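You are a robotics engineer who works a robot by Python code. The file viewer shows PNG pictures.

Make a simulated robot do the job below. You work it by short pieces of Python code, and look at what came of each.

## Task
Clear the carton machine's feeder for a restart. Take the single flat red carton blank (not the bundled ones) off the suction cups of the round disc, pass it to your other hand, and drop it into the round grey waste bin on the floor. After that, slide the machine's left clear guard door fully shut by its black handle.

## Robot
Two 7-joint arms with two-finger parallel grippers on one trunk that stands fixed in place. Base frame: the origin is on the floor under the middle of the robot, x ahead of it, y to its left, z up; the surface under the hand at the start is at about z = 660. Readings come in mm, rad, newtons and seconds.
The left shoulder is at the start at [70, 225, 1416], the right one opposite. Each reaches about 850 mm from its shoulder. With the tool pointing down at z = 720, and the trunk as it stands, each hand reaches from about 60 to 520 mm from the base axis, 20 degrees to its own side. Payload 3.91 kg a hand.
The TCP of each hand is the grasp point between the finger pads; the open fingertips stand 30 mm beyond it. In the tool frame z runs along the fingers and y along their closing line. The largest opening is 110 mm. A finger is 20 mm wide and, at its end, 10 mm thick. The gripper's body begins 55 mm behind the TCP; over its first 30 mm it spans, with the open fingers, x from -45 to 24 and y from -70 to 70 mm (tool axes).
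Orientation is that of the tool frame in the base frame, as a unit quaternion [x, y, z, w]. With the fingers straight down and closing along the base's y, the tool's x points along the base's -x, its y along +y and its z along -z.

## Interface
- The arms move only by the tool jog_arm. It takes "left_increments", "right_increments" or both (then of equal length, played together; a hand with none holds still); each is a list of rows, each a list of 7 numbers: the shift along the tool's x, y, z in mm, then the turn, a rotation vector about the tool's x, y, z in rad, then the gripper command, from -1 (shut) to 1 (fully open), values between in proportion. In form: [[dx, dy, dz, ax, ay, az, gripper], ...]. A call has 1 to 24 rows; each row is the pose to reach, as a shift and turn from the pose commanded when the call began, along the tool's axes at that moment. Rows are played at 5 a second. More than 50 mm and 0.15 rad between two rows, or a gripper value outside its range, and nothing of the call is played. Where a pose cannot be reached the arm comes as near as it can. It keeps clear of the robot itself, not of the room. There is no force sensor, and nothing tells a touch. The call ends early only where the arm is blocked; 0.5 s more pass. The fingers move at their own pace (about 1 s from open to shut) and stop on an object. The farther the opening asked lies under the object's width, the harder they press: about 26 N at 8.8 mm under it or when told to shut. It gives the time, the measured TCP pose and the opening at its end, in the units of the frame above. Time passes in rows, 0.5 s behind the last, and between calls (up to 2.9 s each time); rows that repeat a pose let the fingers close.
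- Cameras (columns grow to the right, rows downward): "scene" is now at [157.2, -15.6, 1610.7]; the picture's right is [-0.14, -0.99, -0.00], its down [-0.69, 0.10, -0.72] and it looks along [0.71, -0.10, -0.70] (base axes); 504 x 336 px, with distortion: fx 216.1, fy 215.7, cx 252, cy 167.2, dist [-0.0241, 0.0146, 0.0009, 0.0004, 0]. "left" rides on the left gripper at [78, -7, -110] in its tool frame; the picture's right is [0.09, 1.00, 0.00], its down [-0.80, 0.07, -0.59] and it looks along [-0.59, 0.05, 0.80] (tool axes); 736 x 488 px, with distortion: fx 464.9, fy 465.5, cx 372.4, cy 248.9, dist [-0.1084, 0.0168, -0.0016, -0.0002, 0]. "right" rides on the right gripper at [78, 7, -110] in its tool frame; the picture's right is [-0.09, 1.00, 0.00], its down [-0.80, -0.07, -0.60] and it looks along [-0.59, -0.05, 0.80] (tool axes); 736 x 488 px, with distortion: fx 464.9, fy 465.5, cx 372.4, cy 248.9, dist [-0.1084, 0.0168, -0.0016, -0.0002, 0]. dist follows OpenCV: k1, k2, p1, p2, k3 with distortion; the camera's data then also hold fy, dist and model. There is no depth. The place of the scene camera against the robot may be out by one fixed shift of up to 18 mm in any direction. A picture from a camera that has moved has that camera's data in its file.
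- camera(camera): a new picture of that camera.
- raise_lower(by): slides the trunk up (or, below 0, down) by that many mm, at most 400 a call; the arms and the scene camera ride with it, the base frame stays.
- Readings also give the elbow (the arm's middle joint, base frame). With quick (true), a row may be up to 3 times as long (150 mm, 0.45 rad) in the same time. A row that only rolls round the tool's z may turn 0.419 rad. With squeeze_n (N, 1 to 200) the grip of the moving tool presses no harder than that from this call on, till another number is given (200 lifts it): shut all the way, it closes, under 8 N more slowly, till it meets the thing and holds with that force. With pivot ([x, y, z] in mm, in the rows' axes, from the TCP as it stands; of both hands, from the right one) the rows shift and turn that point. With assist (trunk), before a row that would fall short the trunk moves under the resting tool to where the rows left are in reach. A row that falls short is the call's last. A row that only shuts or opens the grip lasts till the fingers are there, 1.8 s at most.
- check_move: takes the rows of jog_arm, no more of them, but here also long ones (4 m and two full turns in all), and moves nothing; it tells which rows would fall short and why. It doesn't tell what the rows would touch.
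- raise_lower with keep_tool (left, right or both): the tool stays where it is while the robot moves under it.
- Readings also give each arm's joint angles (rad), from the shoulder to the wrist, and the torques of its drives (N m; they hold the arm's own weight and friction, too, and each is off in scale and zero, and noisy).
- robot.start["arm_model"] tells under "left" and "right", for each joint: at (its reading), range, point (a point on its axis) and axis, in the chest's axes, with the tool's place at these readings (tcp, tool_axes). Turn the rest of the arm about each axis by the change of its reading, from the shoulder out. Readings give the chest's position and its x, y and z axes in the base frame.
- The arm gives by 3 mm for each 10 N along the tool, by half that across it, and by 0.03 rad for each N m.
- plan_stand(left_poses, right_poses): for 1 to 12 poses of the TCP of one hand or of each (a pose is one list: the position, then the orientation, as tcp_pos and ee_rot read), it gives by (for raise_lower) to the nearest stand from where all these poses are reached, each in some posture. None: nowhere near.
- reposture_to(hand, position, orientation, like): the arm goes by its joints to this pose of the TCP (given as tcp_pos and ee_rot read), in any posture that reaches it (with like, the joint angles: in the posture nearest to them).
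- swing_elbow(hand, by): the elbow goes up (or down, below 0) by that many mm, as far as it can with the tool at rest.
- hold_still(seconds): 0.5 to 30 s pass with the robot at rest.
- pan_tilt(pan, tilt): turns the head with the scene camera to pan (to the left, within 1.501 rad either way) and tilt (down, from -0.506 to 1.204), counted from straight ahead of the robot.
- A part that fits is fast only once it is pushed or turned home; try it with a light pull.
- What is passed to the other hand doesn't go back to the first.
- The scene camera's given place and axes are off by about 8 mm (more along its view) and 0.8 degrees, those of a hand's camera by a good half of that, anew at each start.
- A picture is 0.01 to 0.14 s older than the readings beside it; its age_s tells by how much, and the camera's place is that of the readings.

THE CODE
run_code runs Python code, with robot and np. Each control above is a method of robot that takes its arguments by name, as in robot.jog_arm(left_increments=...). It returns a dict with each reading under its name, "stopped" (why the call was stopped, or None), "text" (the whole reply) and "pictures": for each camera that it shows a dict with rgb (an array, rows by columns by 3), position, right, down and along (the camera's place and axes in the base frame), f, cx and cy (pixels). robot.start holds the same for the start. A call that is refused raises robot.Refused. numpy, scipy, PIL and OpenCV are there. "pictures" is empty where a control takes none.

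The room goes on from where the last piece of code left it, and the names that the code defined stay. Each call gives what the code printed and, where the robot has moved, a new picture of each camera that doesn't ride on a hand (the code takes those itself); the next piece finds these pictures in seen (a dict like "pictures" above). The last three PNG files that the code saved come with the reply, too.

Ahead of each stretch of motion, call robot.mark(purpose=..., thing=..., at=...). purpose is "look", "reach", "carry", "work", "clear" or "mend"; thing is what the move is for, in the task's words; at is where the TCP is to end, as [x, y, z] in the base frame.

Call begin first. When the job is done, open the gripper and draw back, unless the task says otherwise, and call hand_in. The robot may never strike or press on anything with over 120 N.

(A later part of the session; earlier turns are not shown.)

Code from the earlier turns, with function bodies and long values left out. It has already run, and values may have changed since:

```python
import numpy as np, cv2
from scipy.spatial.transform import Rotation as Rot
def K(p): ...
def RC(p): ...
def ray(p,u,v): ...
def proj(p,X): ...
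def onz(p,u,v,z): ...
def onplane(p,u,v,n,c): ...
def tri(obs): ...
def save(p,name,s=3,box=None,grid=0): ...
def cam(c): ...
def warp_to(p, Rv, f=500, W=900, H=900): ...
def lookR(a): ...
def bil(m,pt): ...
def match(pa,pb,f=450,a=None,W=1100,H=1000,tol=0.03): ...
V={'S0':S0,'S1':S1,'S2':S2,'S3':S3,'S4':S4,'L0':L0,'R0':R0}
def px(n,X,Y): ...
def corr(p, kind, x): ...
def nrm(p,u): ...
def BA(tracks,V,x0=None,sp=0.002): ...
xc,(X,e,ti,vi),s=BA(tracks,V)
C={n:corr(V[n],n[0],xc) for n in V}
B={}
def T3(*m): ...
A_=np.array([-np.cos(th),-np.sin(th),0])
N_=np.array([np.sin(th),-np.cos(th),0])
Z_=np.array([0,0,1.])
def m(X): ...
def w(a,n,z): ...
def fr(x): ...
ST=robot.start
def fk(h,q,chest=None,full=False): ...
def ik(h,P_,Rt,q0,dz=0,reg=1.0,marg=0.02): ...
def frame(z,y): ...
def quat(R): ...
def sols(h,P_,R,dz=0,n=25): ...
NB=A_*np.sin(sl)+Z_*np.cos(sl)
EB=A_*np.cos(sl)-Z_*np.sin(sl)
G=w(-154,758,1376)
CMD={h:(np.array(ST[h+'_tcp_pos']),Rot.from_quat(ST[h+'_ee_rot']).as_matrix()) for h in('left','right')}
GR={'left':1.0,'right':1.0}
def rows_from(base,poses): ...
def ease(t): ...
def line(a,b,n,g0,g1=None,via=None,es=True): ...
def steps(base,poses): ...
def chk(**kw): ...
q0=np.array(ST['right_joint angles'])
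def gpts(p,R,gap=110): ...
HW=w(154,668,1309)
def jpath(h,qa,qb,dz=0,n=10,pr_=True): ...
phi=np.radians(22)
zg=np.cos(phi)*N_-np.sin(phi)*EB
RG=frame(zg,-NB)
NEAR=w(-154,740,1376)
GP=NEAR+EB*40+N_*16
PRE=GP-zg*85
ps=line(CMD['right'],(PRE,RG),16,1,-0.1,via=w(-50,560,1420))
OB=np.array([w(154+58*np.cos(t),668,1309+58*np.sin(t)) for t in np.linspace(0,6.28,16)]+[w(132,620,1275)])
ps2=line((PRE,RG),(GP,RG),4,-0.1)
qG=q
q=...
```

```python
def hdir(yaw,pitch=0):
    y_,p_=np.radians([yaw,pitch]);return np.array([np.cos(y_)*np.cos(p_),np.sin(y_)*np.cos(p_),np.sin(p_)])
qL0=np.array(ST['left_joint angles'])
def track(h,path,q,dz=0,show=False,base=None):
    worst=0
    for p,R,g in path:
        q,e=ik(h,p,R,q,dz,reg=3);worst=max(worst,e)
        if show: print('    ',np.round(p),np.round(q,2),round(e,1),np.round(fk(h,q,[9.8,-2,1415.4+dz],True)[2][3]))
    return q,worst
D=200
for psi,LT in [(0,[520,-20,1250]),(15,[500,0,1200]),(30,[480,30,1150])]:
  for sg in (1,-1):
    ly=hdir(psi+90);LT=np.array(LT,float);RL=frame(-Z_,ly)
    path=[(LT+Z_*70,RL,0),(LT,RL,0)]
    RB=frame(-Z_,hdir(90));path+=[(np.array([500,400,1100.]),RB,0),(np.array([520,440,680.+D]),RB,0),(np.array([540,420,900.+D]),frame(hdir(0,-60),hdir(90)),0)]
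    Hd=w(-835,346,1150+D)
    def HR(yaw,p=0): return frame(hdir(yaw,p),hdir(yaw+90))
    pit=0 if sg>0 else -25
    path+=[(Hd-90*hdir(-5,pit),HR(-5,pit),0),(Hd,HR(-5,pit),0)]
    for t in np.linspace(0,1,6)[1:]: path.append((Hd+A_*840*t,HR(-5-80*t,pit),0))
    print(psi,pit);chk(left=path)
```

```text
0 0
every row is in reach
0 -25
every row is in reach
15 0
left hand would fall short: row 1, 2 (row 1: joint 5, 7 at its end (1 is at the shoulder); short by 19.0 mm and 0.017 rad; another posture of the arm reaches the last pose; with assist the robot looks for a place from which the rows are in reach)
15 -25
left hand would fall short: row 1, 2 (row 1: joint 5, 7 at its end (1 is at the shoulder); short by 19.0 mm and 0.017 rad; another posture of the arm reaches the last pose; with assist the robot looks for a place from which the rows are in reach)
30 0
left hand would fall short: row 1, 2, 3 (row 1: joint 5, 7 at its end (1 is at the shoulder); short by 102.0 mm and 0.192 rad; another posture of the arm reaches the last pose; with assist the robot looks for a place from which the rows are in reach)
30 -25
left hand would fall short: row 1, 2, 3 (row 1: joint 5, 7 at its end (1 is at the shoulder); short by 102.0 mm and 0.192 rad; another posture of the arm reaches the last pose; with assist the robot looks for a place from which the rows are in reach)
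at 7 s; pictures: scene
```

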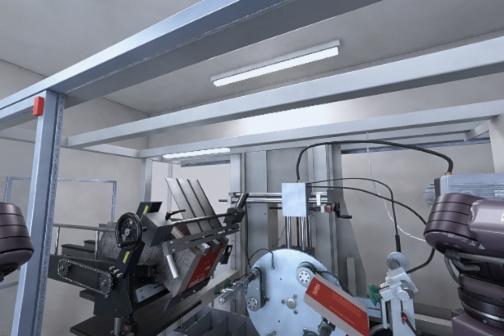

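```python
for ph in (10,20):
    phi=np.radians(ph);zg=np.cos(phi)*N_-np.sin(phi)*EB
    RG=frame(zg,-NB);GP=NEAR+EB*40+N_*16;PRE=GP-zg*95
    print('phi',ph,'PRE');sols('right',PRE,RG,n=40)
    qP,e=ik('right',PRE,RG,[0.3,0.45,-0.3,1.95,1.1,-0.4,-1.2]);print(qP)
    RH=frame(hdir(5,12),hdir(95));Hc=np.array([450,-60,1170.])
    up=GP+NB*20;back=up-N_*150
    path=line((PRE,RG),(GP,RG),2,-1)+line((GP,RG),(up,RG),1,-1)+line((up,RG),(back,RG),3,-1)+line((back,RG),(Hc,RH),5,-1)
    track('right',path,qP,show=True)
    for mid,Rm in [(w(-30,540,1440),frame(hdir(-10,-55),hdir(80))),(w(-60,540,1440),frame(hdir(0,-30),hdir(90))),(w(-120,560,1440),frame(hdir(10,-10),hdir(100)))]:
        pth=line(CMD['right'],(mid,Rm),8,1);q,e=track('right',pth,q0);print('mid',q,e)
        jpath('right',q,qP,n=6)
```

```text
phi 10 PRE
    [ 0.11 -0.06  0.07  2.2   0.66 -0.5  -1.57] elbow [ 124. -209. 1120.]
    [ 0.18 -0.38  0.25  2.21  0.4  -0.43 -1.74] elbow [ 138. -118. 1143.]
    [ 0.42  0.99 -0.75  2.12  1.45 -0.91 -1.06] elbow [ 156. -468. 1261.]
    [ 0.42  0.99 -0.75  2.12  1.45 -0.91 -1.06] elbow [ 156. -468. 1261.]
    [-0.7   2.02  0.5   2.2  -0.72 -1.52  1.62] elbow [ 174. -491. 1511.]
[ 0.132  0.499 -0.239  2.166  1.067 -0.674 -1.292]
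     [ 578. -426. 1353.] [ 0.21  0.52 -0.17  2.02  0.9  -0.69 -1.15] 0.0 [ 148. -371. 1163.]
     [ 616. -454. 1357.] [ 0.3   0.52 -0.12  1.87  0.75 -0.68 -1.03] 0.0 [ 171. -373. 1172.]
     [ 609. -460. 1375.] [ 0.3   0.54 -0.09  1.9   0.72 -0.72 -1.03] 0.0 [ 171. -378. 1175.]
     [ 578. -429. 1375.] [ 0.25  0.52 -0.15  2.04  0.89 -0.74 -1.18] 0.0 [ 159. -371. 1167.]
     [ 535. -385. 1375.] [ 0.2   0.43 -0.25  2.21  1.12 -0.7  -1.44] 0.0 [ 150. -347. 1151.]
     [ 504. -354. 1375.] [ 0.18  0.35 -0.35  2.32  1.27 -0.62 -1.65] 0.0 [ 145. -321. 1139.]
     [ 496. -309. 1344.] [ 0.07  0.33 -0.44  2.38  1.24 -0.57 -1.43] 0.0 [ 114. -315. 1131.]
     [ 484. -243. 1298.] [-0.08  0.36 -0.59  2.4   1.14 -0.45 -1.04] 0.0 [  68. -320. 1130.]
     [ 470. -170. 1247.] [-0.2   0.4  -0.72  2.32  1.   -0.25 -0.59] 0.0 [  34. -329. 1136.]
     [ 458. -105. 1201.] [-0.24  0.38 -0.82  2.17  0.89 -0.02 -0.24] 0.0 [  22. -323. 1136.]
     [ 450.  -60. 1170.] [-0.23  0.33 -0.87  2.02  0.82  0.15 -0.02] 0.0 [  21. -309. 1132.]
mid [ 0.504  2.211  0.143  2.237 -1.238  0.43   2.53 ] 0.014452995128111679
   0.0 tcp [ -34.  544. 1440.] z [-0.33  0.47 -0.82] elb [ 323.  333. 1584.] dHW 194
   0.2 tcp [-144.  543. 1438.] z [-0.74  0.31 -0.6 ] elb [ 322.  393. 1520.] dHW 255
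   0.3 tcp [-216.  534. 1475.] z [-0.96  0.18 -0.19] elb [ 308.  433. 1443.] dHW 280
   0.5 tcp [-232.  549. 1523.] z [-0.94  0.23  0.25] elb [ 283.  449. 1360.] dHW 311
   0.7 tcp [-200.  597. 1534.] z [-0.71  0.47  0.52] elb [ 250.  439. 1279.] dHW 281
   0.8 tcp [-148.  651. 1475.] z [-0.4   0.79  0.46] elb [ 210.  405. 1209.] dHW 214
   1.0 tcp [-108.  666. 1349.] z [-0.15  0.98  0.08] elb [ 165.  350. 1155.] dHW 190
  dev 210 sink 0 dHW 190
mid [ 1.04   2.072 -0.381  2.48  -0.947  0.033  2.393] 0.024345759893663752
   0.0 tcp [ -64.  544. 1440.] z [-0.62  0.61 -0.5 ] elb [ 371.  326. 1501.] dHW 220
   0.2 tcp [-175.  506. 1472.] z [-0.89  0.37 -0.26] elb [ 339.  395. 1471.] dHW 286
   0.3 tcp [-233.  477. 1521.] z [-0.98  0.19  0.08] elb [ 300.  442. 1418.] dHW 336
   0.5 tcp [-242.  491. 1565.] z [-0.89  0.22  0.41] elb [ 260.  463. 1351.] dHW 359
   0.7 tcp [-213.  553. 1564.] z [-0.67  0.47  0.57] elb [ 223.  453. 1278.] dHW 321
   0.8 tcp [-164.  628. 1491.] z [-0.41  0.79  0.46] elb [ 191.  414. 1209.] dHW 242
   1.0 tcp [-108.  666. 1349.] z [-0.15  0.98  0.08] elb [ 165.  350. 1155.] dHW 190
  dev 224 sink 0 dHW 190
mid [ 1.071  2.024 -0.829  2.467 -0.301 -0.256  1.993] 0.040898571096805565
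   0.0 tcp [-124.  564. 1440.] z [-0.81  0.56 -0.17] elb [ 369.  341. 1484.] dHW 237
   0.2 tcp [-197.  529. 1475.] z [-0.92  0.4   0.04] elb [ 334.  405. 1456.] dHW 291
   0.3 tcp [-234.  509. 1512.] z [-0.91  0.33  0.27] elb [ 293.  447. 1406.] dHW 331
   0.5 tcp [-237.  523. 1537.] z [-0.79  0.4   0.46] elb [ 253.  464. 1342.] dHW 339
   0.7 tcp [-211.  570. 1527.] z [-0.61  0.6   0.52] elb [ 218.  452. 1272.] dHW 304
   0.8 tcp [-166.  629. 1465.] z [-0.39  0.83  0.39] elb [ 188.  413. 1207.] dHW 240
   1.0 tcp [-108.  666. 1349.] z [-0.15  0.98  0.08] elb [ 165.  350. 1155.] dHW 190
  dev 154 sink 0 dHW 190
phi 20 PRE
    [-0.03 -0.01  0.26  2.23  0.24 -0.46 -1.25] elbow [  82. -229. 1115.]
    [ 0.09 -0.31  0.44  2.23 -0.01 -0.44 -1.43] elbow [ 114. -142. 1130.]
    [-0.12  0.72 -0.07  2.21  0.77 -0.59 -0.85] elbow [  62. -422. 1188.]
    [ 0.52  1.37 -1.04  2.16  1.25 -0.85 -0.5 ] elbow [ 117. -516. 1353.]
    [-0.6   2.55  0.07  2.2  -0.9  -1.48  2.38] elbow [ 226. -393. 1610.]
[-0.125  0.646 -0.035  2.21   0.722 -0.574 -0.894]
     [ 575. -432. 1350.] [ 0.02  0.66 -0.03  2.06  0.61 -0.58 -0.81] 0.0 [  99. -408. 1178.]
     [ 616. -454. 1357.] [ 0.17  0.65 -0.04  1.9   0.5  -0.56 -0.75] 0.0 [ 134. -407. 1184.]
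     [ 609. -460. 1375.] [ 0.16  0.68  0.    1.93  0.46 -0.6  -0.73] 0.0 [ 132. -413. 1188.]
     [ 578. -429. 1375.] [ 0.08  0.66 -0.03  2.07  0.58 -0.65 -0.83] 0.0 [ 114. -408. 1180.]
     [ 535. -385. 1375.] [ 0.01  0.6  -0.11  2.26  0.79 -0.66 -1.05] 0.0 [  97. -393. 1167.]
     [ 504. -354. 1375.] [-0.02  0.52 -0.21  2.38  0.95 -0.63 -1.27] 0.0 [  88. -371. 1153.]
     [ 496. -309. 1344.] [-0.1   0.46 -0.32  2.41  0.95 -0.54 -1.13] 0.0 [  67. -353. 1144.]
     [ 484. -243. 1298.] [-0.21  0.41 -0.47  2.41  0.92 -0.38 -0.88] 0.0 [  35. -337. 1139.]
     [ 470. -170. 1247.] [-0.29  0.37 -0.62  2.32  0.84 -0.17 -0.55] 0.0 [   9. -324. 1139.]
     [ 458. -105. 1201.] [-0.32  0.32 -0.72  2.17  0.76  0.04 -0.26] 0.0 [  -2. -306. 1137.]
     [ 450.  -60. 1170.] [-0.32  0.26 -0.77  2.04  0.7   0.19 -0.07] 0.0 [  -3. -289. 1132.]
mid [ 0.504  2.211  0.143  2.237 -1.238  0.43   2.53 ] 0.014452995128111679
   0.0 tcp [ -34.  544. 1440.] z [-0.33  0.47 -0.82] elb [ 323.  333. 1584.] dHW 194
   0.2 tcp [-135.  541. 1422.] z [-0.68  0.31 -0.66] elb [ 319.  392. 1528.] dHW 255
   0.3 tcp [-207.  530. 1435.] z [-0.92  0.18 -0.35] elb [ 309.  430. 1457.] dHW 264
   0.5 tcp [-236.  540. 1464.] z [-0.98  0.19  0.02] elb [ 295.  443. 1379.] dHW 291
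   0.7 tcp [-219.  581. 1475.] z [-0.86  0.39  0.31] elb [ 278.  430. 1300.] dHW 274
   0.8 tcp [-166.  636. 1438.] z [-0.61  0.7   0.37] elb [ 260.  392. 1230.] dHW 210
   1.0 tcp [ -94.  670. 1342.] z [-0.3   0.94  0.16] elb [ 239.  334. 1175.] dHW 155
  dev 196 sink 0 dHW 155
mid [ 1.04   2.072 -0.381  2.48  -0.947  0.033  2.393] 0.024345759893663752
   0.0 tcp [ -64.  544. 1440.] z [-0.62  0.61 -0.5 ] elb [ 371.  326. 1501.] dHW 220
   0.2 tcp [-166.  509. 1453.] z [-0.86  0.38 -0.33] elb [ 340.  391. 1478.] dHW 279
   0.3 tcp [-229.  481. 1479.] z [-0.97  0.21 -0.08] elb [ 307.  436. 1429.] dHW 317
   0.5 tcp [-249.  489. 1508.] z [-0.96  0.2   0.21] elb [ 277.  454. 1364.] dHW 339
   0.7 tcp [-231.  541. 1509.] z [-0.83  0.39  0.4 ] elb [ 256.  442. 1292.] dHW 311
   0.8 tcp [-178.  616. 1456.] z [-0.6   0.69  0.39] elb [ 244.  400. 1226.] dHW 234
   1.0 tcp [ -94.  670. 1342.] z [-0.3   0.94  0.16] elb [ 239.  334. 1175.] dHW 155
  dev 205 sink 0 dHW 155
mid [ 1.071  2.024 -0.829  2.467 -0.301 -0.256  1.993] 0.040898571096805565
   0.0 tcp [-124.  564. 1440.] z [-0.81  0.56 -0.17] elb [ 369.  341. 1484.] dHW 237
   0.2 tcp [-195.  529. 1455.] z [-0.91  0.4  -0.04] elb [ 335.  401. 1462.] dHW 285
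   0.3 tcp [-236.  508. 1475.] z [-0.94  0.32  0.14] elb [ 301.  441. 1416.] dHW 320
   0.5 tcp [-246.  516. 1490.] z [-0.89  0.35  0.3 ] elb [ 272.  455. 1354.] dHW 330
   0.7 tcp [-227.  558. 1482.] z [-0.76  0.52  0.39] elb [ 252.  441. 1286.] dHW 299
   0.8 tcp [-176.  619. 1435.] z [-0.57  0.75  0.35] elb [ 242.  399. 1223.] dHW 231
   1.0 tcp [ -94.  670. 1342.] z [-0.3   0.94  0.16] elb [ 239.  334. 1175.] dHW 155
  dev 141 sink 0 dHW 155
at 7 s; pictures: none, as the robot has not moved
```

```python
def ok(**kw):
    r=robot.check_move(**{h+'_increments':rows_from(CMD[h],v) for h,v in kw.items()});return r['text'][:150]
RH=frame(hdir(5,15),hdir(95));Hc=np.array([450,-60,1200.])
for ph in (20,30,38):
  for nm,mid,Rm in [('direct',None,None),('A',w(-60,580,1380),frame(hdir(10,-5),hdir(100))),('B',w(-100,600,1350),frame(hdir(10,15),-NB)),('C',w(-60,590,1400),frame(hdir(15,-35),hdir(105)))]:
    phi=np.radians(ph);zg=np.cos(phi)*N_-np.sin(phi)*EB
    RG=frame(zg,-NB);GP=NEAR-EB*20+N_*16;PRE=GP-zg*90
    up=GP+NB*20;back=up-N_*150
    if mid is None: a=line(CMD['right'],(PRE,RG),12,1,via=w(-50,570,1420))
    else: a=line(CMD['right'],(mid,Rm),8,1)+line((mid,Rm),(PRE,RG),4,1)
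    path=a+line((PRE,RG),(GP,RG),2,-1)+line((GP,RG),(up,RG),1,-1)+line((up,RG),(back,RG),3,-1)+line((back,RG),(Hc,RH),5,-1)
    q,e=track('right',a,q0)
    print(ph,nm,ok(right=path),'| mine',np.round(q,2),round(e))
```

```text
20 direct right hand would fall short: row 22, 23 (row 22: joint 1, 2 at its end (1 is at the shoulder); short by 76.0 mm and 0.332 rad; another posture of the  | mine [-0.68  2.55  0.33  2.08 -1.16 -1.37  2.46] 0
20 A every row is in reach | mine [ 1.14  1.24 -1.57  2.07  1.27 -1.01 -0.53] 0
20 B every row is in reach | mine [ 1.88  1.16 -2.43  2.05  1.37 -1.15 -0.33] 4
20 C every row is in reach | mine [ 0.66  1.16 -1.01  2.08  1.18 -0.92 -0.65] 1
30 direct right hand would fall short: row 18, 19, 20, 21, 22, 23 (row 18: joint 2, 5 at its end (1 is at the shoulder); short by 28.0 mm and 0.0 rad; another p | mine [-0.77  2.35 -0.12  2.03  1.45 -1.13  0.2 ] 1
30 A every row is in reach | mine [ 1.09  1.4  -1.57  2.08  1.05 -0.75 -0.26] 0
30 B every row is in reach | mine [ 1.92  1.33 -2.49  2.07  1.16 -0.83 -0.16] 4
30 C every row is in reach | mine [ 0.51  1.36 -0.94  2.09  0.98 -0.7  -0.32] 0
38 direct right hand would fall short: row 19, 20, 21, 22, 23 (row 19: joint 1, 5 at its end (1 is at the shoulder); short by 27.0 mm and 0.087 rad; another pos | mine [-0.78  2.22 -0.14  1.98  1.45 -0.87  0.18] 0
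38 A every row is in reach | mine [ 1.1   1.48 -1.62  2.04  0.99 -0.53 -0.12] 0
38 B every row is in reach | mine [ 1.95  1.44 -2.53  2.03  1.06 -0.58 -0.07] 4
38 C every row is in reach | mine [ 0.57  1.47 -1.06  2.05  0.95 -0.51 -0.15] 0
at 7 s; pictures: scene
```

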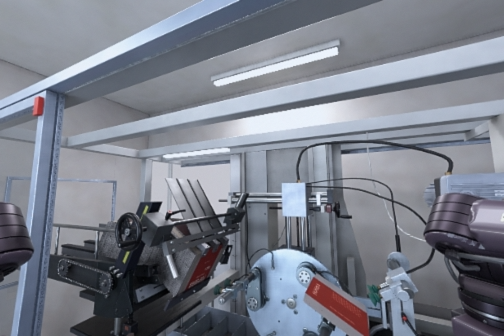

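```python
from scipy.spatial.transform import RotationSpline
from scipy.interpolate import CubicSpline, PchipInterpolator
def spline(keys,gs,vmax=42,wmax=0.135,n=None,es=True):
    # keys: list of (p,R) incl. start; gs: gripper at keys
    d=[max(np.linalg.norm(b[0]-a[0])/vmax,Rot.from_matrix(a[1].T@b[1]).magnitude()/wmax,1e-3) for a,b in zip(keys,keys[1:])]
    T=np.r_[0,np.cumsum(d)]
    cp=CubicSpline(T,[k[0] for k in keys],bc_type='natural');rs=RotationSpline(T,Rot.from_matrix([k[1] for k in keys]))
    tt=np.linspace(0,T[-1],400);Pp=cp(tt);Rr=rs(tt)
    ds=np.maximum(np.linalg.norm(np.diff(Pp,axis=0),axis=1)/vmax,(Rr[:-1].inv()*Rr[1:]).magnitude()/wmax);S=np.r_[0,np.cumsum(ds)]
    if n is None: n=int(np.ceil(S[-1]+(1 if es else 0)))
    wt=np.ones(n)
    if es and n>2: wt[0]=wt[-1]=0.55
    fr=np.cumsum(wt)/wt.sum()
    ts=np.interp(fr*S[-1],S,tt)
    return [(cp(t),rs(t).as_matrix(),float(np.interp(t,T,gs))) for t in ts]
def gcmd(gap): return gap/55-1
phi=np.radians(22);zg=np.cos(phi)*N_-np.sin(phi)*EB
RG=frame(zg,-NB);GP=NEAR-EB*18+N_*16;PRE=GP-zg*90
up=GP+NB*20;back=up-N_*150
tail=line((PRE,RG),(GP,RG),2,-1)+line((GP,RG),(up,RG),1,-1)+line((up,RG),(back,RG),2,-1)+line((back,RG),(Hc,RH),3,-1)
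for yaw,pit in [(15,-35),(8,-35),(0,-35),(5,-45)]:
    a=spline([CMD['right'],(w(-50,590,1405),frame(hdir(yaw,pit),hdir(yaw+90))),(PRE,RG)],[1,0.3,gcmd(40)],wmax=0.145)
    print(yaw,pit,len(a),steps(CMD['right'],a),ok(right=a[-1::-2][::-1]+tail))
    q=q0;dm=[]
    for p,R,g in a+tail[:2]:
        q,e=ik('right',p,R,q,reg=3);pts=fk('right',q,[9.8,-2,1415.4],full=True)[2]
        fa=np.linspace(pts[3],pts[4],10)
        dm.append((round(np.linalg.norm(gpts(p,R,(g+1)*55)[:,None]-OB[None],axis=2).min()),round(np.linalg.norm(fa[:,None]-OB[None],axis=2).min())))
    print('   ',np.round(q,2),m(pts[3]),dm)
```

```text
15 -35 18 (np.float64(19.228212970620596), 0.1409550184485373) every row is in reach
    [ 0.79  1.15 -0.96  1.8   0.72 -0.82 -0.26] [ 217.172  477.267 1326.049] [(38, 326), (51, 328), (65, 325), (84, 317), (100, 307), (103, 293), (109, 279), (116, 267), (126, 260), (135, 257), (144, 254), (146, 249), (144, 240), (143, 227), (142, 207), (140, 176), (140, 160), (139, 154), (139, 136), (152, 121)]
8 -35 18 (np.float64(19.32653703150601), 0.1378403467206949) every row is in reach
    [ 0.75  1.13 -0.91  1.8   0.72 -0.81 -0.28] [ 216.277  475.587 1320.187] [(38, 326), (51, 329), (64, 328), (82, 322), (103, 314), (107, 303), (112, 291), (118, 281), (127, 274), (136, 270), (144, 265), (153, 255), (154, 243), (150, 227), (147, 204), (143, 174), (141, 159), (139, 154), (139, 136), (152, 122)]
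0 -35 18 (np.float64(19.29528721979236), 0.1360033253455335) every row is in reach
    [ 0.7   1.11 -0.84  1.8   0.71 -0.8  -0.31] [ 214.871  473.195 1312.335] [(39, 327), (51, 331), (63, 331), (80, 328), (99, 322), (113, 314), (118, 306), (123, 298), (130, 292), (138, 285), (146, 272), (154, 256), (161, 240), (158, 226), (152, 196), (147, 170), (142, 160), (139, 156), (139, 137), (152, 122)]
5 -45 17 (np.float64(23.977534134293975), 0.13821384660764677) right hand would fall short: row 16, 17 (row 16: joint 1, 2 at its end (1 is at the shoulder); short by 28.0 mm and 0.105 rad; another posture of the 
    [-0.63  2.55  0.05  1.84 -0.02 -1.19  1.54] [ 106.977  447.131 1604.197] [(39, 327), (55, 331), (73, 330), (97, 324), (115, 316), (123, 308), (130, 301), (140, 296), (149, 290), (157, 286), (165, 282), (167, 278), (161, 273), (155, 269), (148, 265), (142, 260), (139, 255), (139, 226), (152, 215)]
at 7 s; pictures: scene
```

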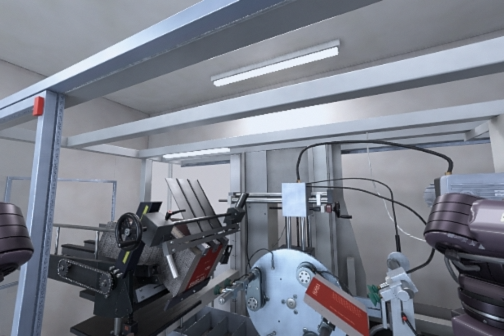

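```python
LAST={}
def go(sq=None,**kw):
    args={h+'_increments':rows_from(CMD[h],v) for h,v in kw.items()}
    if sq is not None: args['squeeze_n']=sq
    r=robot.jog_arm(**args);LAST.update(r)
    for h,v in kw.items():
        CMD[h]=(np.array(v[-1][0]),np.array(v[-1][1]));GR[h]=v[-1][2]
        e=np.array(r[h+'_tcp_pos'])-CMD[h][0];er=Rot.from_matrix(CMD[h][1].T@Rot.from_quat(r[h+'_ee_rot']).as_matrix()).as_rotvec()
        print(h,'pos',r[h+'_tcp_pos'],'err',np.round(e,1),'rot err',np.round(er,3),'gap',r[h+'_finger_gap'],'\n   q',r[h+'_joint angles'],'elbow',r[h+'_elbow'],'\n   tq',r[h+'_joint torques'])
    print('stopped',r['stopped'],'clock',r['clock'],'chest',r['chest position'])
    if r['stopped']: print(r['text'])
    return r
a=spline([CMD['right'],(w(-50,590,1405),frame(hdir(10,-35),hdir(100))),(PRE,RG)],[1,0.3,gcmd(40)],wmax=0.145)
t=ok(right=a+[tail[i] for i in (1,2,4,5,6,7)]);print(len(a),t)
if t.startswith('every'):
    robot.mark(purpose='look',thing='red carton blank',at=list(CMD['right'][0]))
    robot.pan_tilt(pan=-0.40,tilt=0.50)
    robot.mark(purpose='reach',thing='red carton blank',at=list(GP))
    r=go(right=a)
    R1=cam('right');S5=cam('scene');save(R1,'r1.png',2);save(S5,'s5.png',3)
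```

```text
18 every row is in reach
right pos [570.9, -379.9, 1369.4] err [-1.8 -0.4  0.8] rot err [ 0.003  0.001 -0.002] gap 40.3 
   q [0.597, 1.215, -0.963, 2.115, 1.15, -0.876, -0.604] elbow [146.5, -501.1, 1323.4] 
   tq [9.8, 6.59, 7.54, 4.11, 0.86, 0.72, -0.08]
stopped None clock 13.9 chest [6.0, -1.7, 1415.7]
at 14 s; pictures: scene, r1.png, s5.png
```

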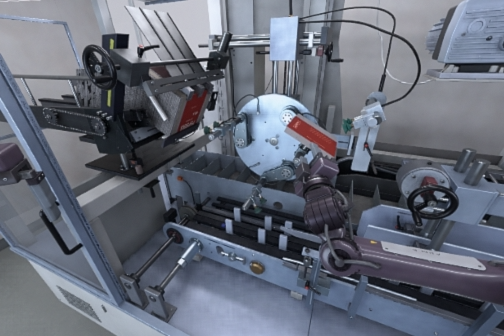

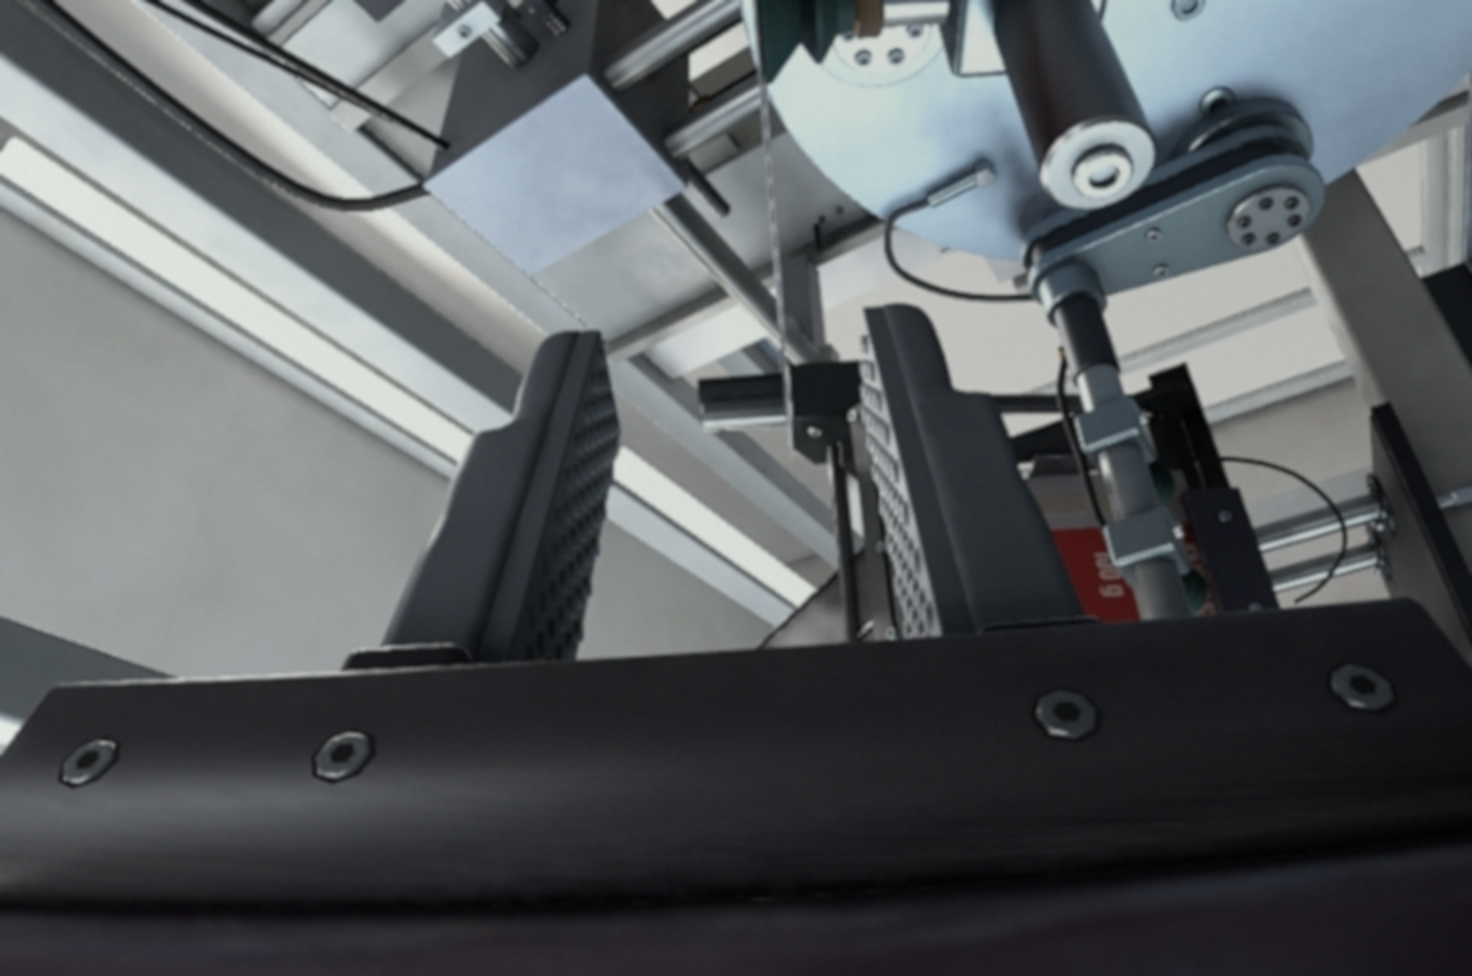

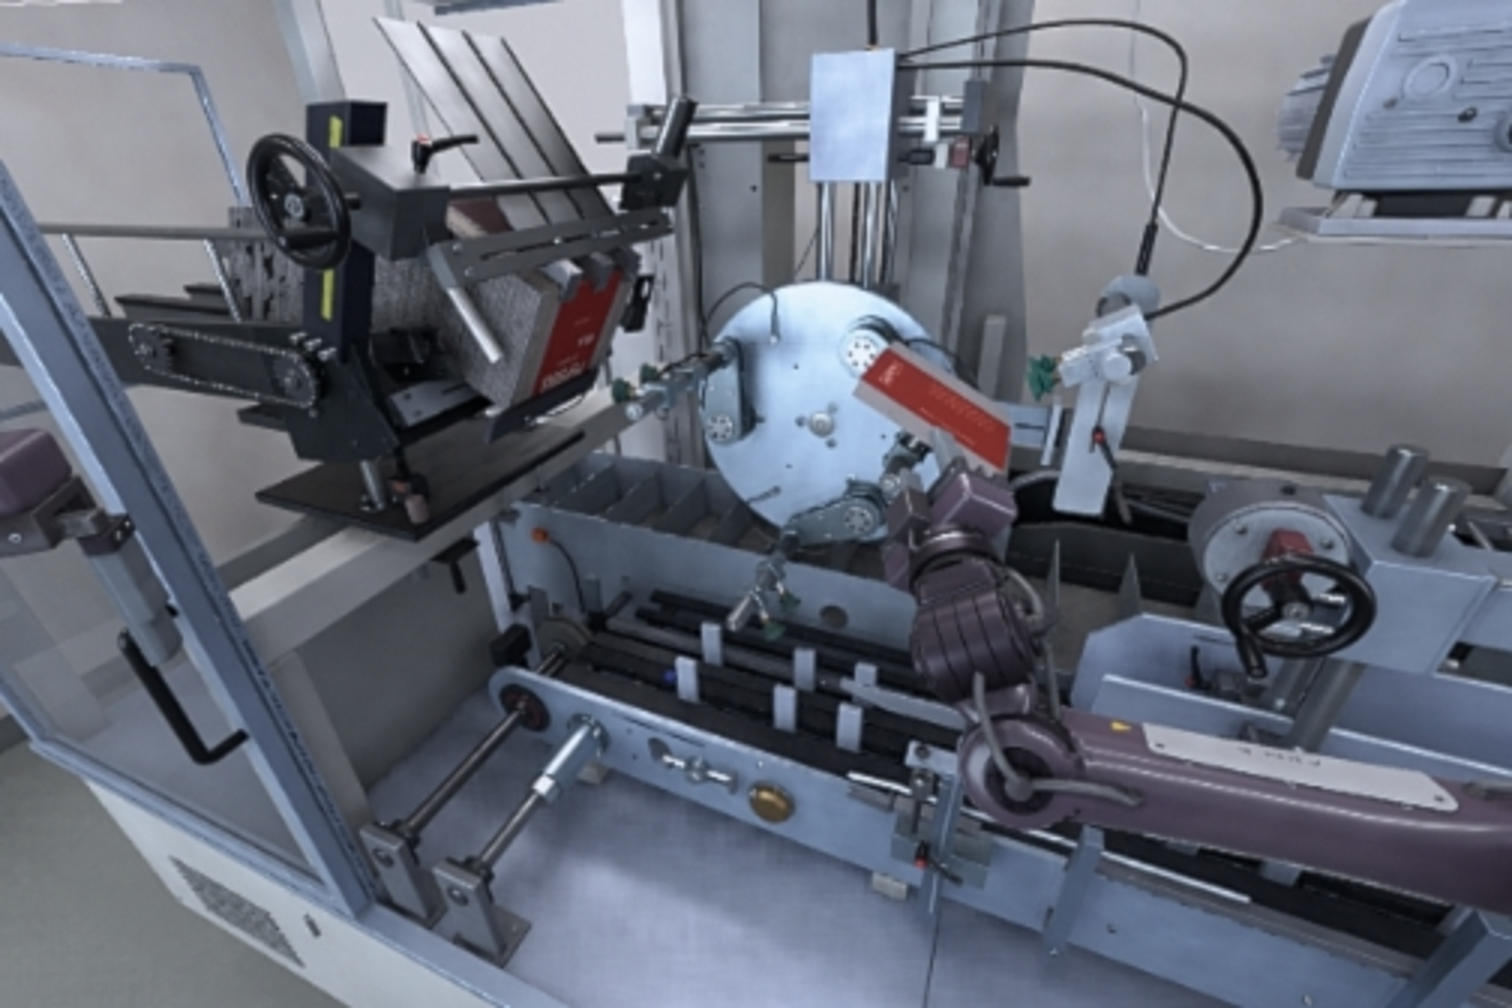

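```python
save(R1,'a.png',5,(340,0,600,230),20)
save(S5,'b.png',9,(260,90,370,190),10)
V['S5']=S5;V['R1']=R1
for n in('S5','R1'):C[n]=corr(V[n],n[0],xc)
pT=np.array(LAST['right_tcp_pos']);RT=Rot.from_quat(LAST['right_ee_rot']).as_matrix()
def tl(X): return RT.T@(np.array(X)-pT)
print('cam in tool',tl(C['R1']['position']),tl(R1['position']))
for k in B: print(k,tl(B[k]),proj(C['R1'],B[k])*2)
for u,v in[(748,20),(765,100),(772,200),(780,300),(784,365)]:
    o,d=ray(C['R1'],u/2,v/2);X=onplane(C['R1'],u/2,v/2,N_,740);print(u,v,RT.T@d,tl(X),m(X))
print('fingertips',proj(C['R1'],[pT+RT@np.array(x) for x in[[10,-20,30],[-10,-20,30],[10,20,30],[-10,20,30]]])*2)
print('shaft end',m(tri([(C['R1'],1101/2,175/2),(C['S0'],366,97.3),(C['S1'],222,181),(C['S3'],3.8,148)])[0]),tri([(C['R1'],1101/2,175/2),(C['S0'],366,97.3),(C['S1'],222,181),(C['S3'],3.8,148)])[1])
```

```text
cam in tool [  75.038    5.818 -107.956] [  77.281    6.179 -109.392]
NL [-66.865   0.936 101.211] [[774.046 458.196]]
NR [87.321  0.846 38.247] [[ 697.231 -260.16 ]]
rNL [-52.157   3.589 149.221] [[775.209 329.007]]
rNR [111.195   4.192  85.024] [[ 714.01  -405.758]]
rFR [156.358   3.434 200.202] [[ 704.846 -520.816]]
rFL [ -6.577   2.966 264.294] [[756.633  87.213]]
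FL [ 15.577   9.349 317.495] [[766.027   2.926]]
hub [ 15.989 209.909 406.949] [[1161.743  -52.255]]
shaft [13.877 68.996 82.583] [[1077.635  160.56 ]]
lever [280.423 -22.367 231.473] [[  474.567 -1618.66 ]]
brass [114.907 565.817 -24.709] [[ 2.311e+09 -5.098e+08]]
748 20 [-0.152 -0.011  0.988] [50.177  4.086 53.523] [-116.903  740.    1353.559]
765 100 [-0.227 -0.     0.974] [36.139  5.795 59.165] [-131.07   740.    1359.136]
772 200 [-0.321 -0.001  0.947] [15.564  5.661 67.445] [-150.602  740.    1369.644]
780 300 [-0.416 -0.     0.909] [-10.013   5.735  77.737] [-174.994  740.    1382.493]
784 365 [-0.478 -0.001  0.879] [-30.331   5.529  85.914] [-194.248  740.    1392.935]
fingertips [[623.033 323.934]
 [641.842 427.549]
 [869.106 303.547]
 [870.734 409.901]]
shaft end [-186.919  751.38  1316.876] [4.1, 2.3, 0.4, 1.8]
at 14 s; pictures: a.png, b.png
```

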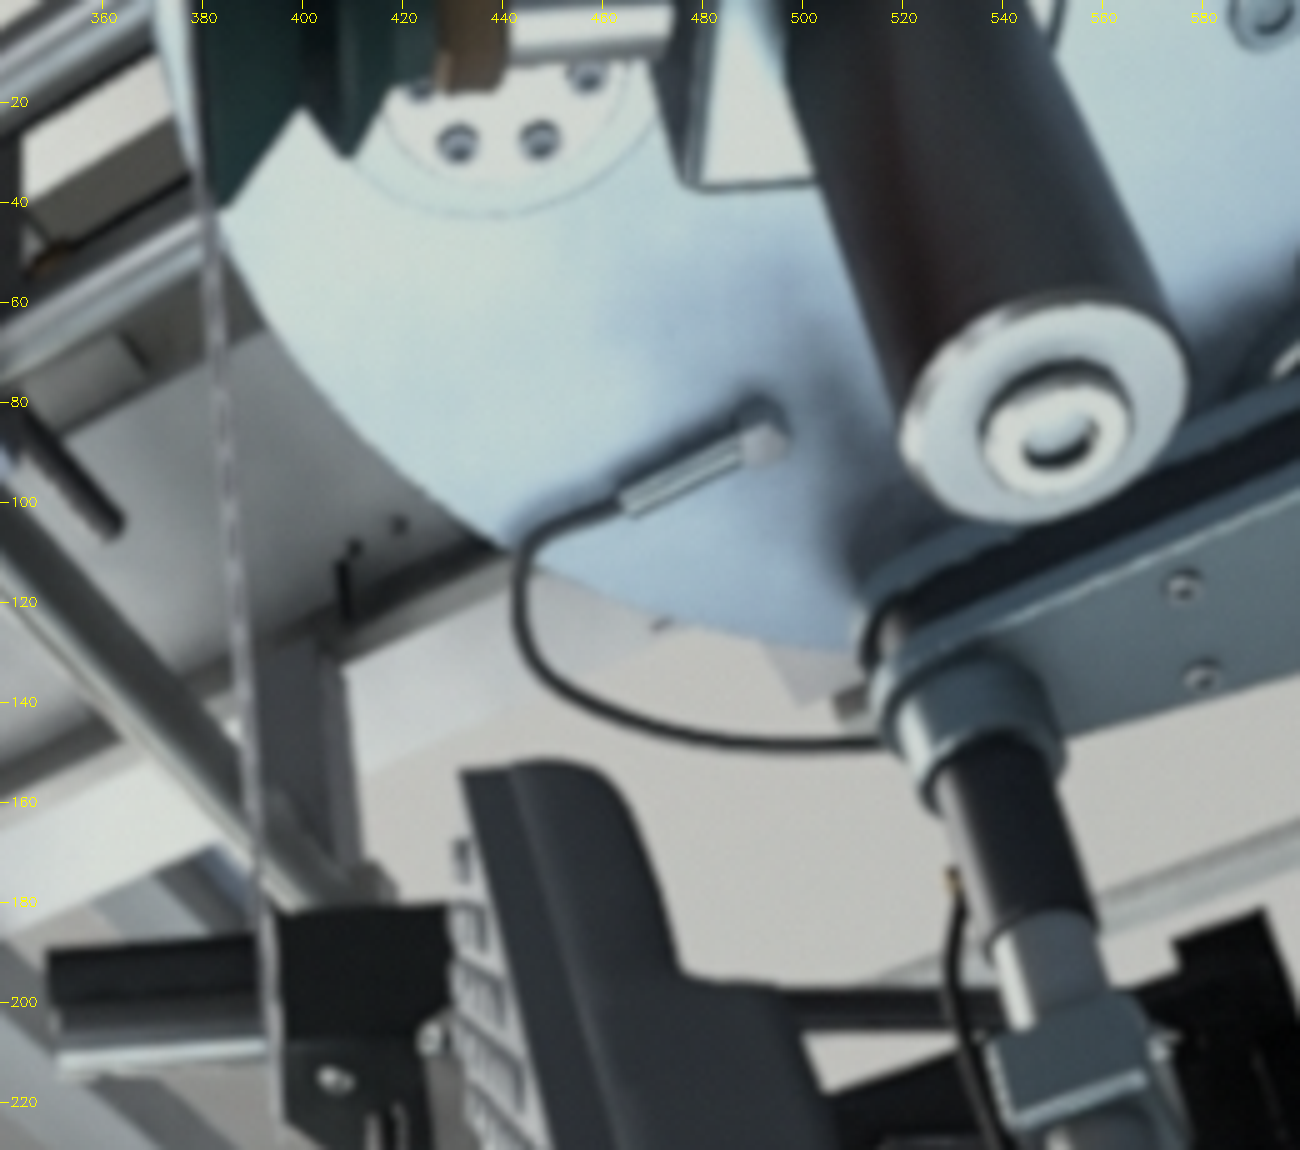

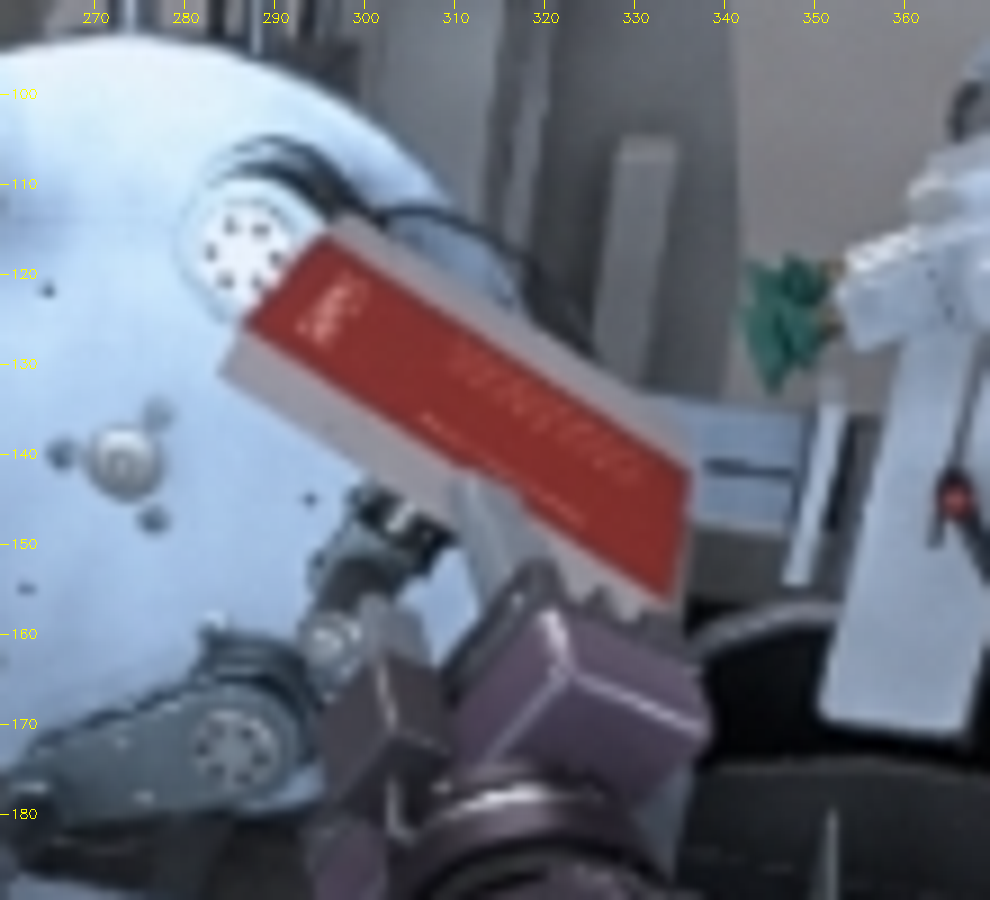

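```python
p0,Rg=CMD['right'];g=gcmd(40)
GP=p0+Rg@np.array([0,7.5,90])
robot.mark(purpose='reach',thing='red carton blank',at=list(GP))
ps=[(p0+Rg@np.array(v),Rg,g) for v in([0,4.5,20],[0,7.5,52],[0,7.5,78],[0,7.5,90])]+[(GP,Rg,g),(GP,Rg,-1)]
r=go(right=ps)
R2=cam('right');S6=cam('scene');save(R2,'r2.png',2);save(S6,'s6.png',7,(240,80,400,220))
```

```text
right pos [655.7, -416.0, 1380.3] err [ 0.7 -0.6  2.5] rot err [ 0.003  0.    -0.001] gap 0.6 
   q [0.724, 1.115, -0.89, 1.806, 0.75, -0.805, -0.312] elbow [175.5, -487.8, 1317.8] 
   tq [11.88, 6.58, 8.12, 3.43, 1.12, 0.59, -0.06]
stopped None clock 16.0 chest [7.1, -1.7, 1416.8]
at 16 s; pictures: scene, r2.png, s6.png
```

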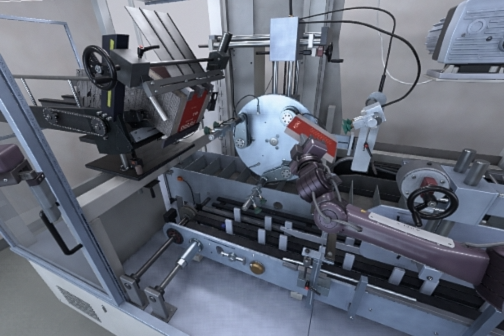

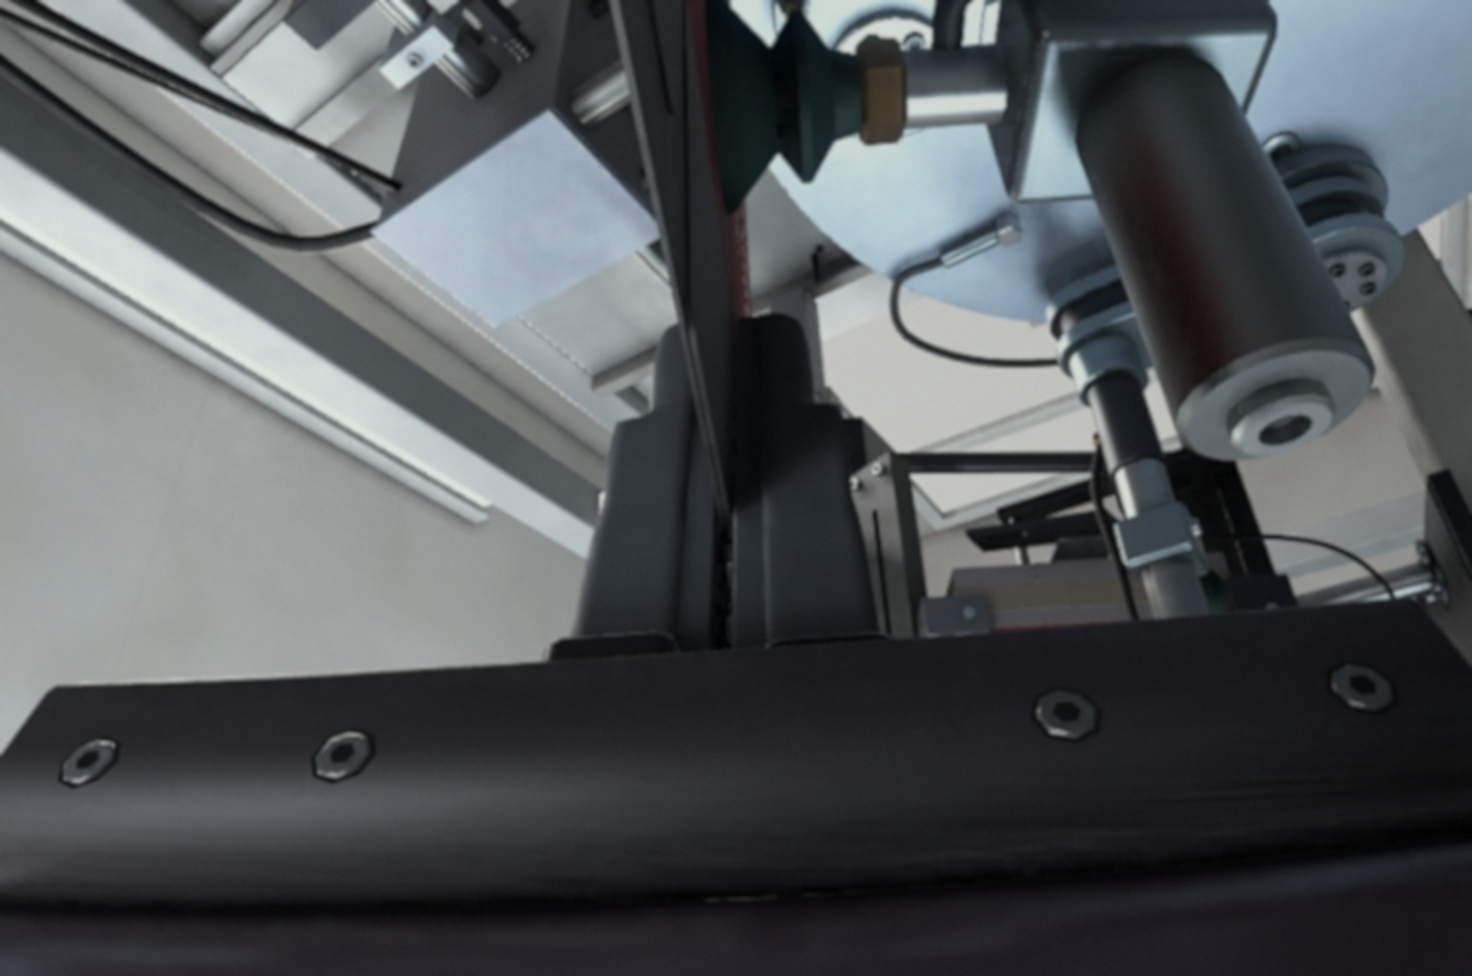

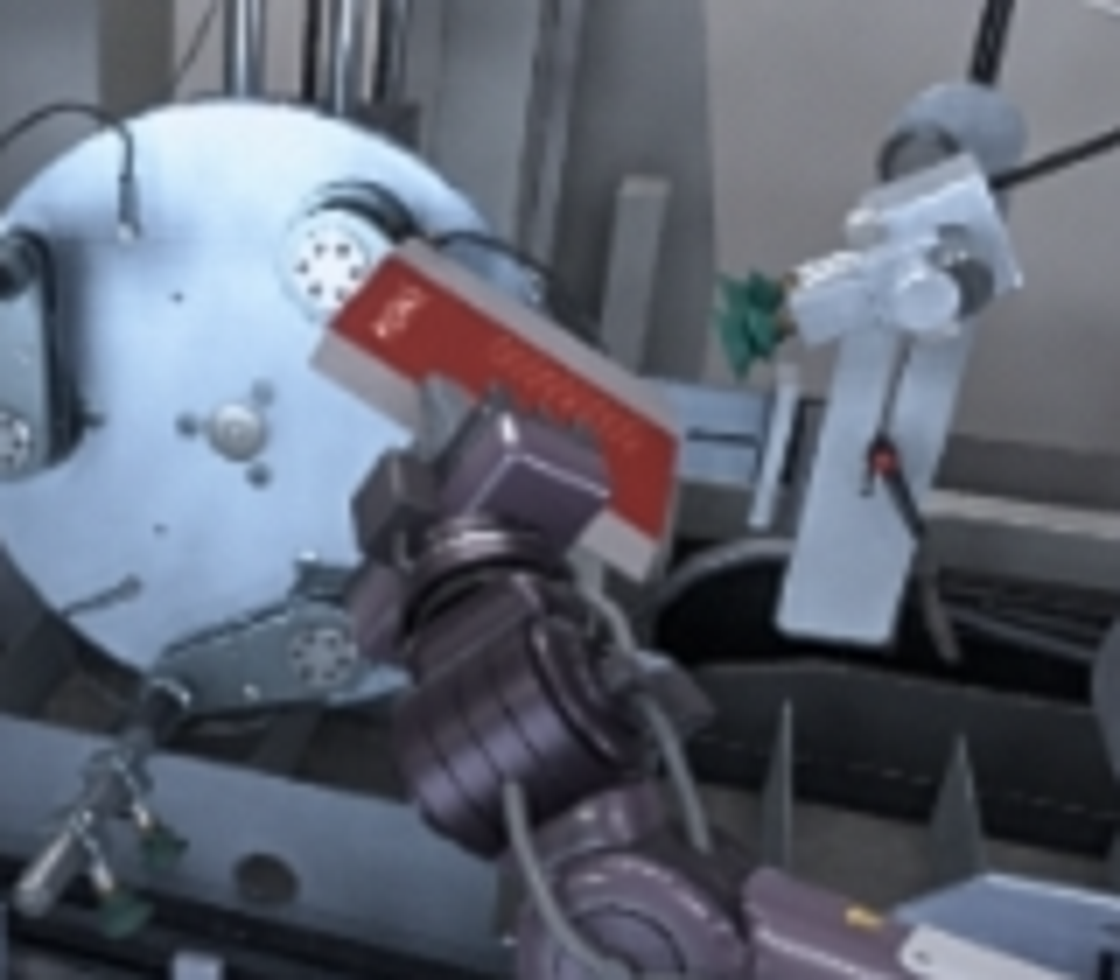

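```python
p0,Rg=CMD['right']
UP=p0+NB*24
robot.mark(purpose='work',thing='red carton blank off the suction cups',at=list(UP))
r=go(right=[(p0+NB*d,Rg,-1) for d in(5,12,19,24)])
R3=cam('right');S7=cam('scene');save(R3,'r3.png',2);save(S7,'s7.png',7,(240,80,400,220))
```

```text
right pos [647.4, -423.3, 1398.8] err [ 0.4  0.  -0.2] rot err [ 0.001  0.002 -0.001] gap 0.6 
   q [0.719, 1.173, -0.845, 1.852, 0.682, -0.836, -0.264] elbow [164.8, -496.2, 1329.0] 
   tq [12.04, 7.48, 8.49, 3.08, 1.16, 0.59, 0.02]
stopped None clock 17.1 chest [7.0, -1.9, 1416.8]
at 17 s; pictures: scene, r3.png, s7.png
```

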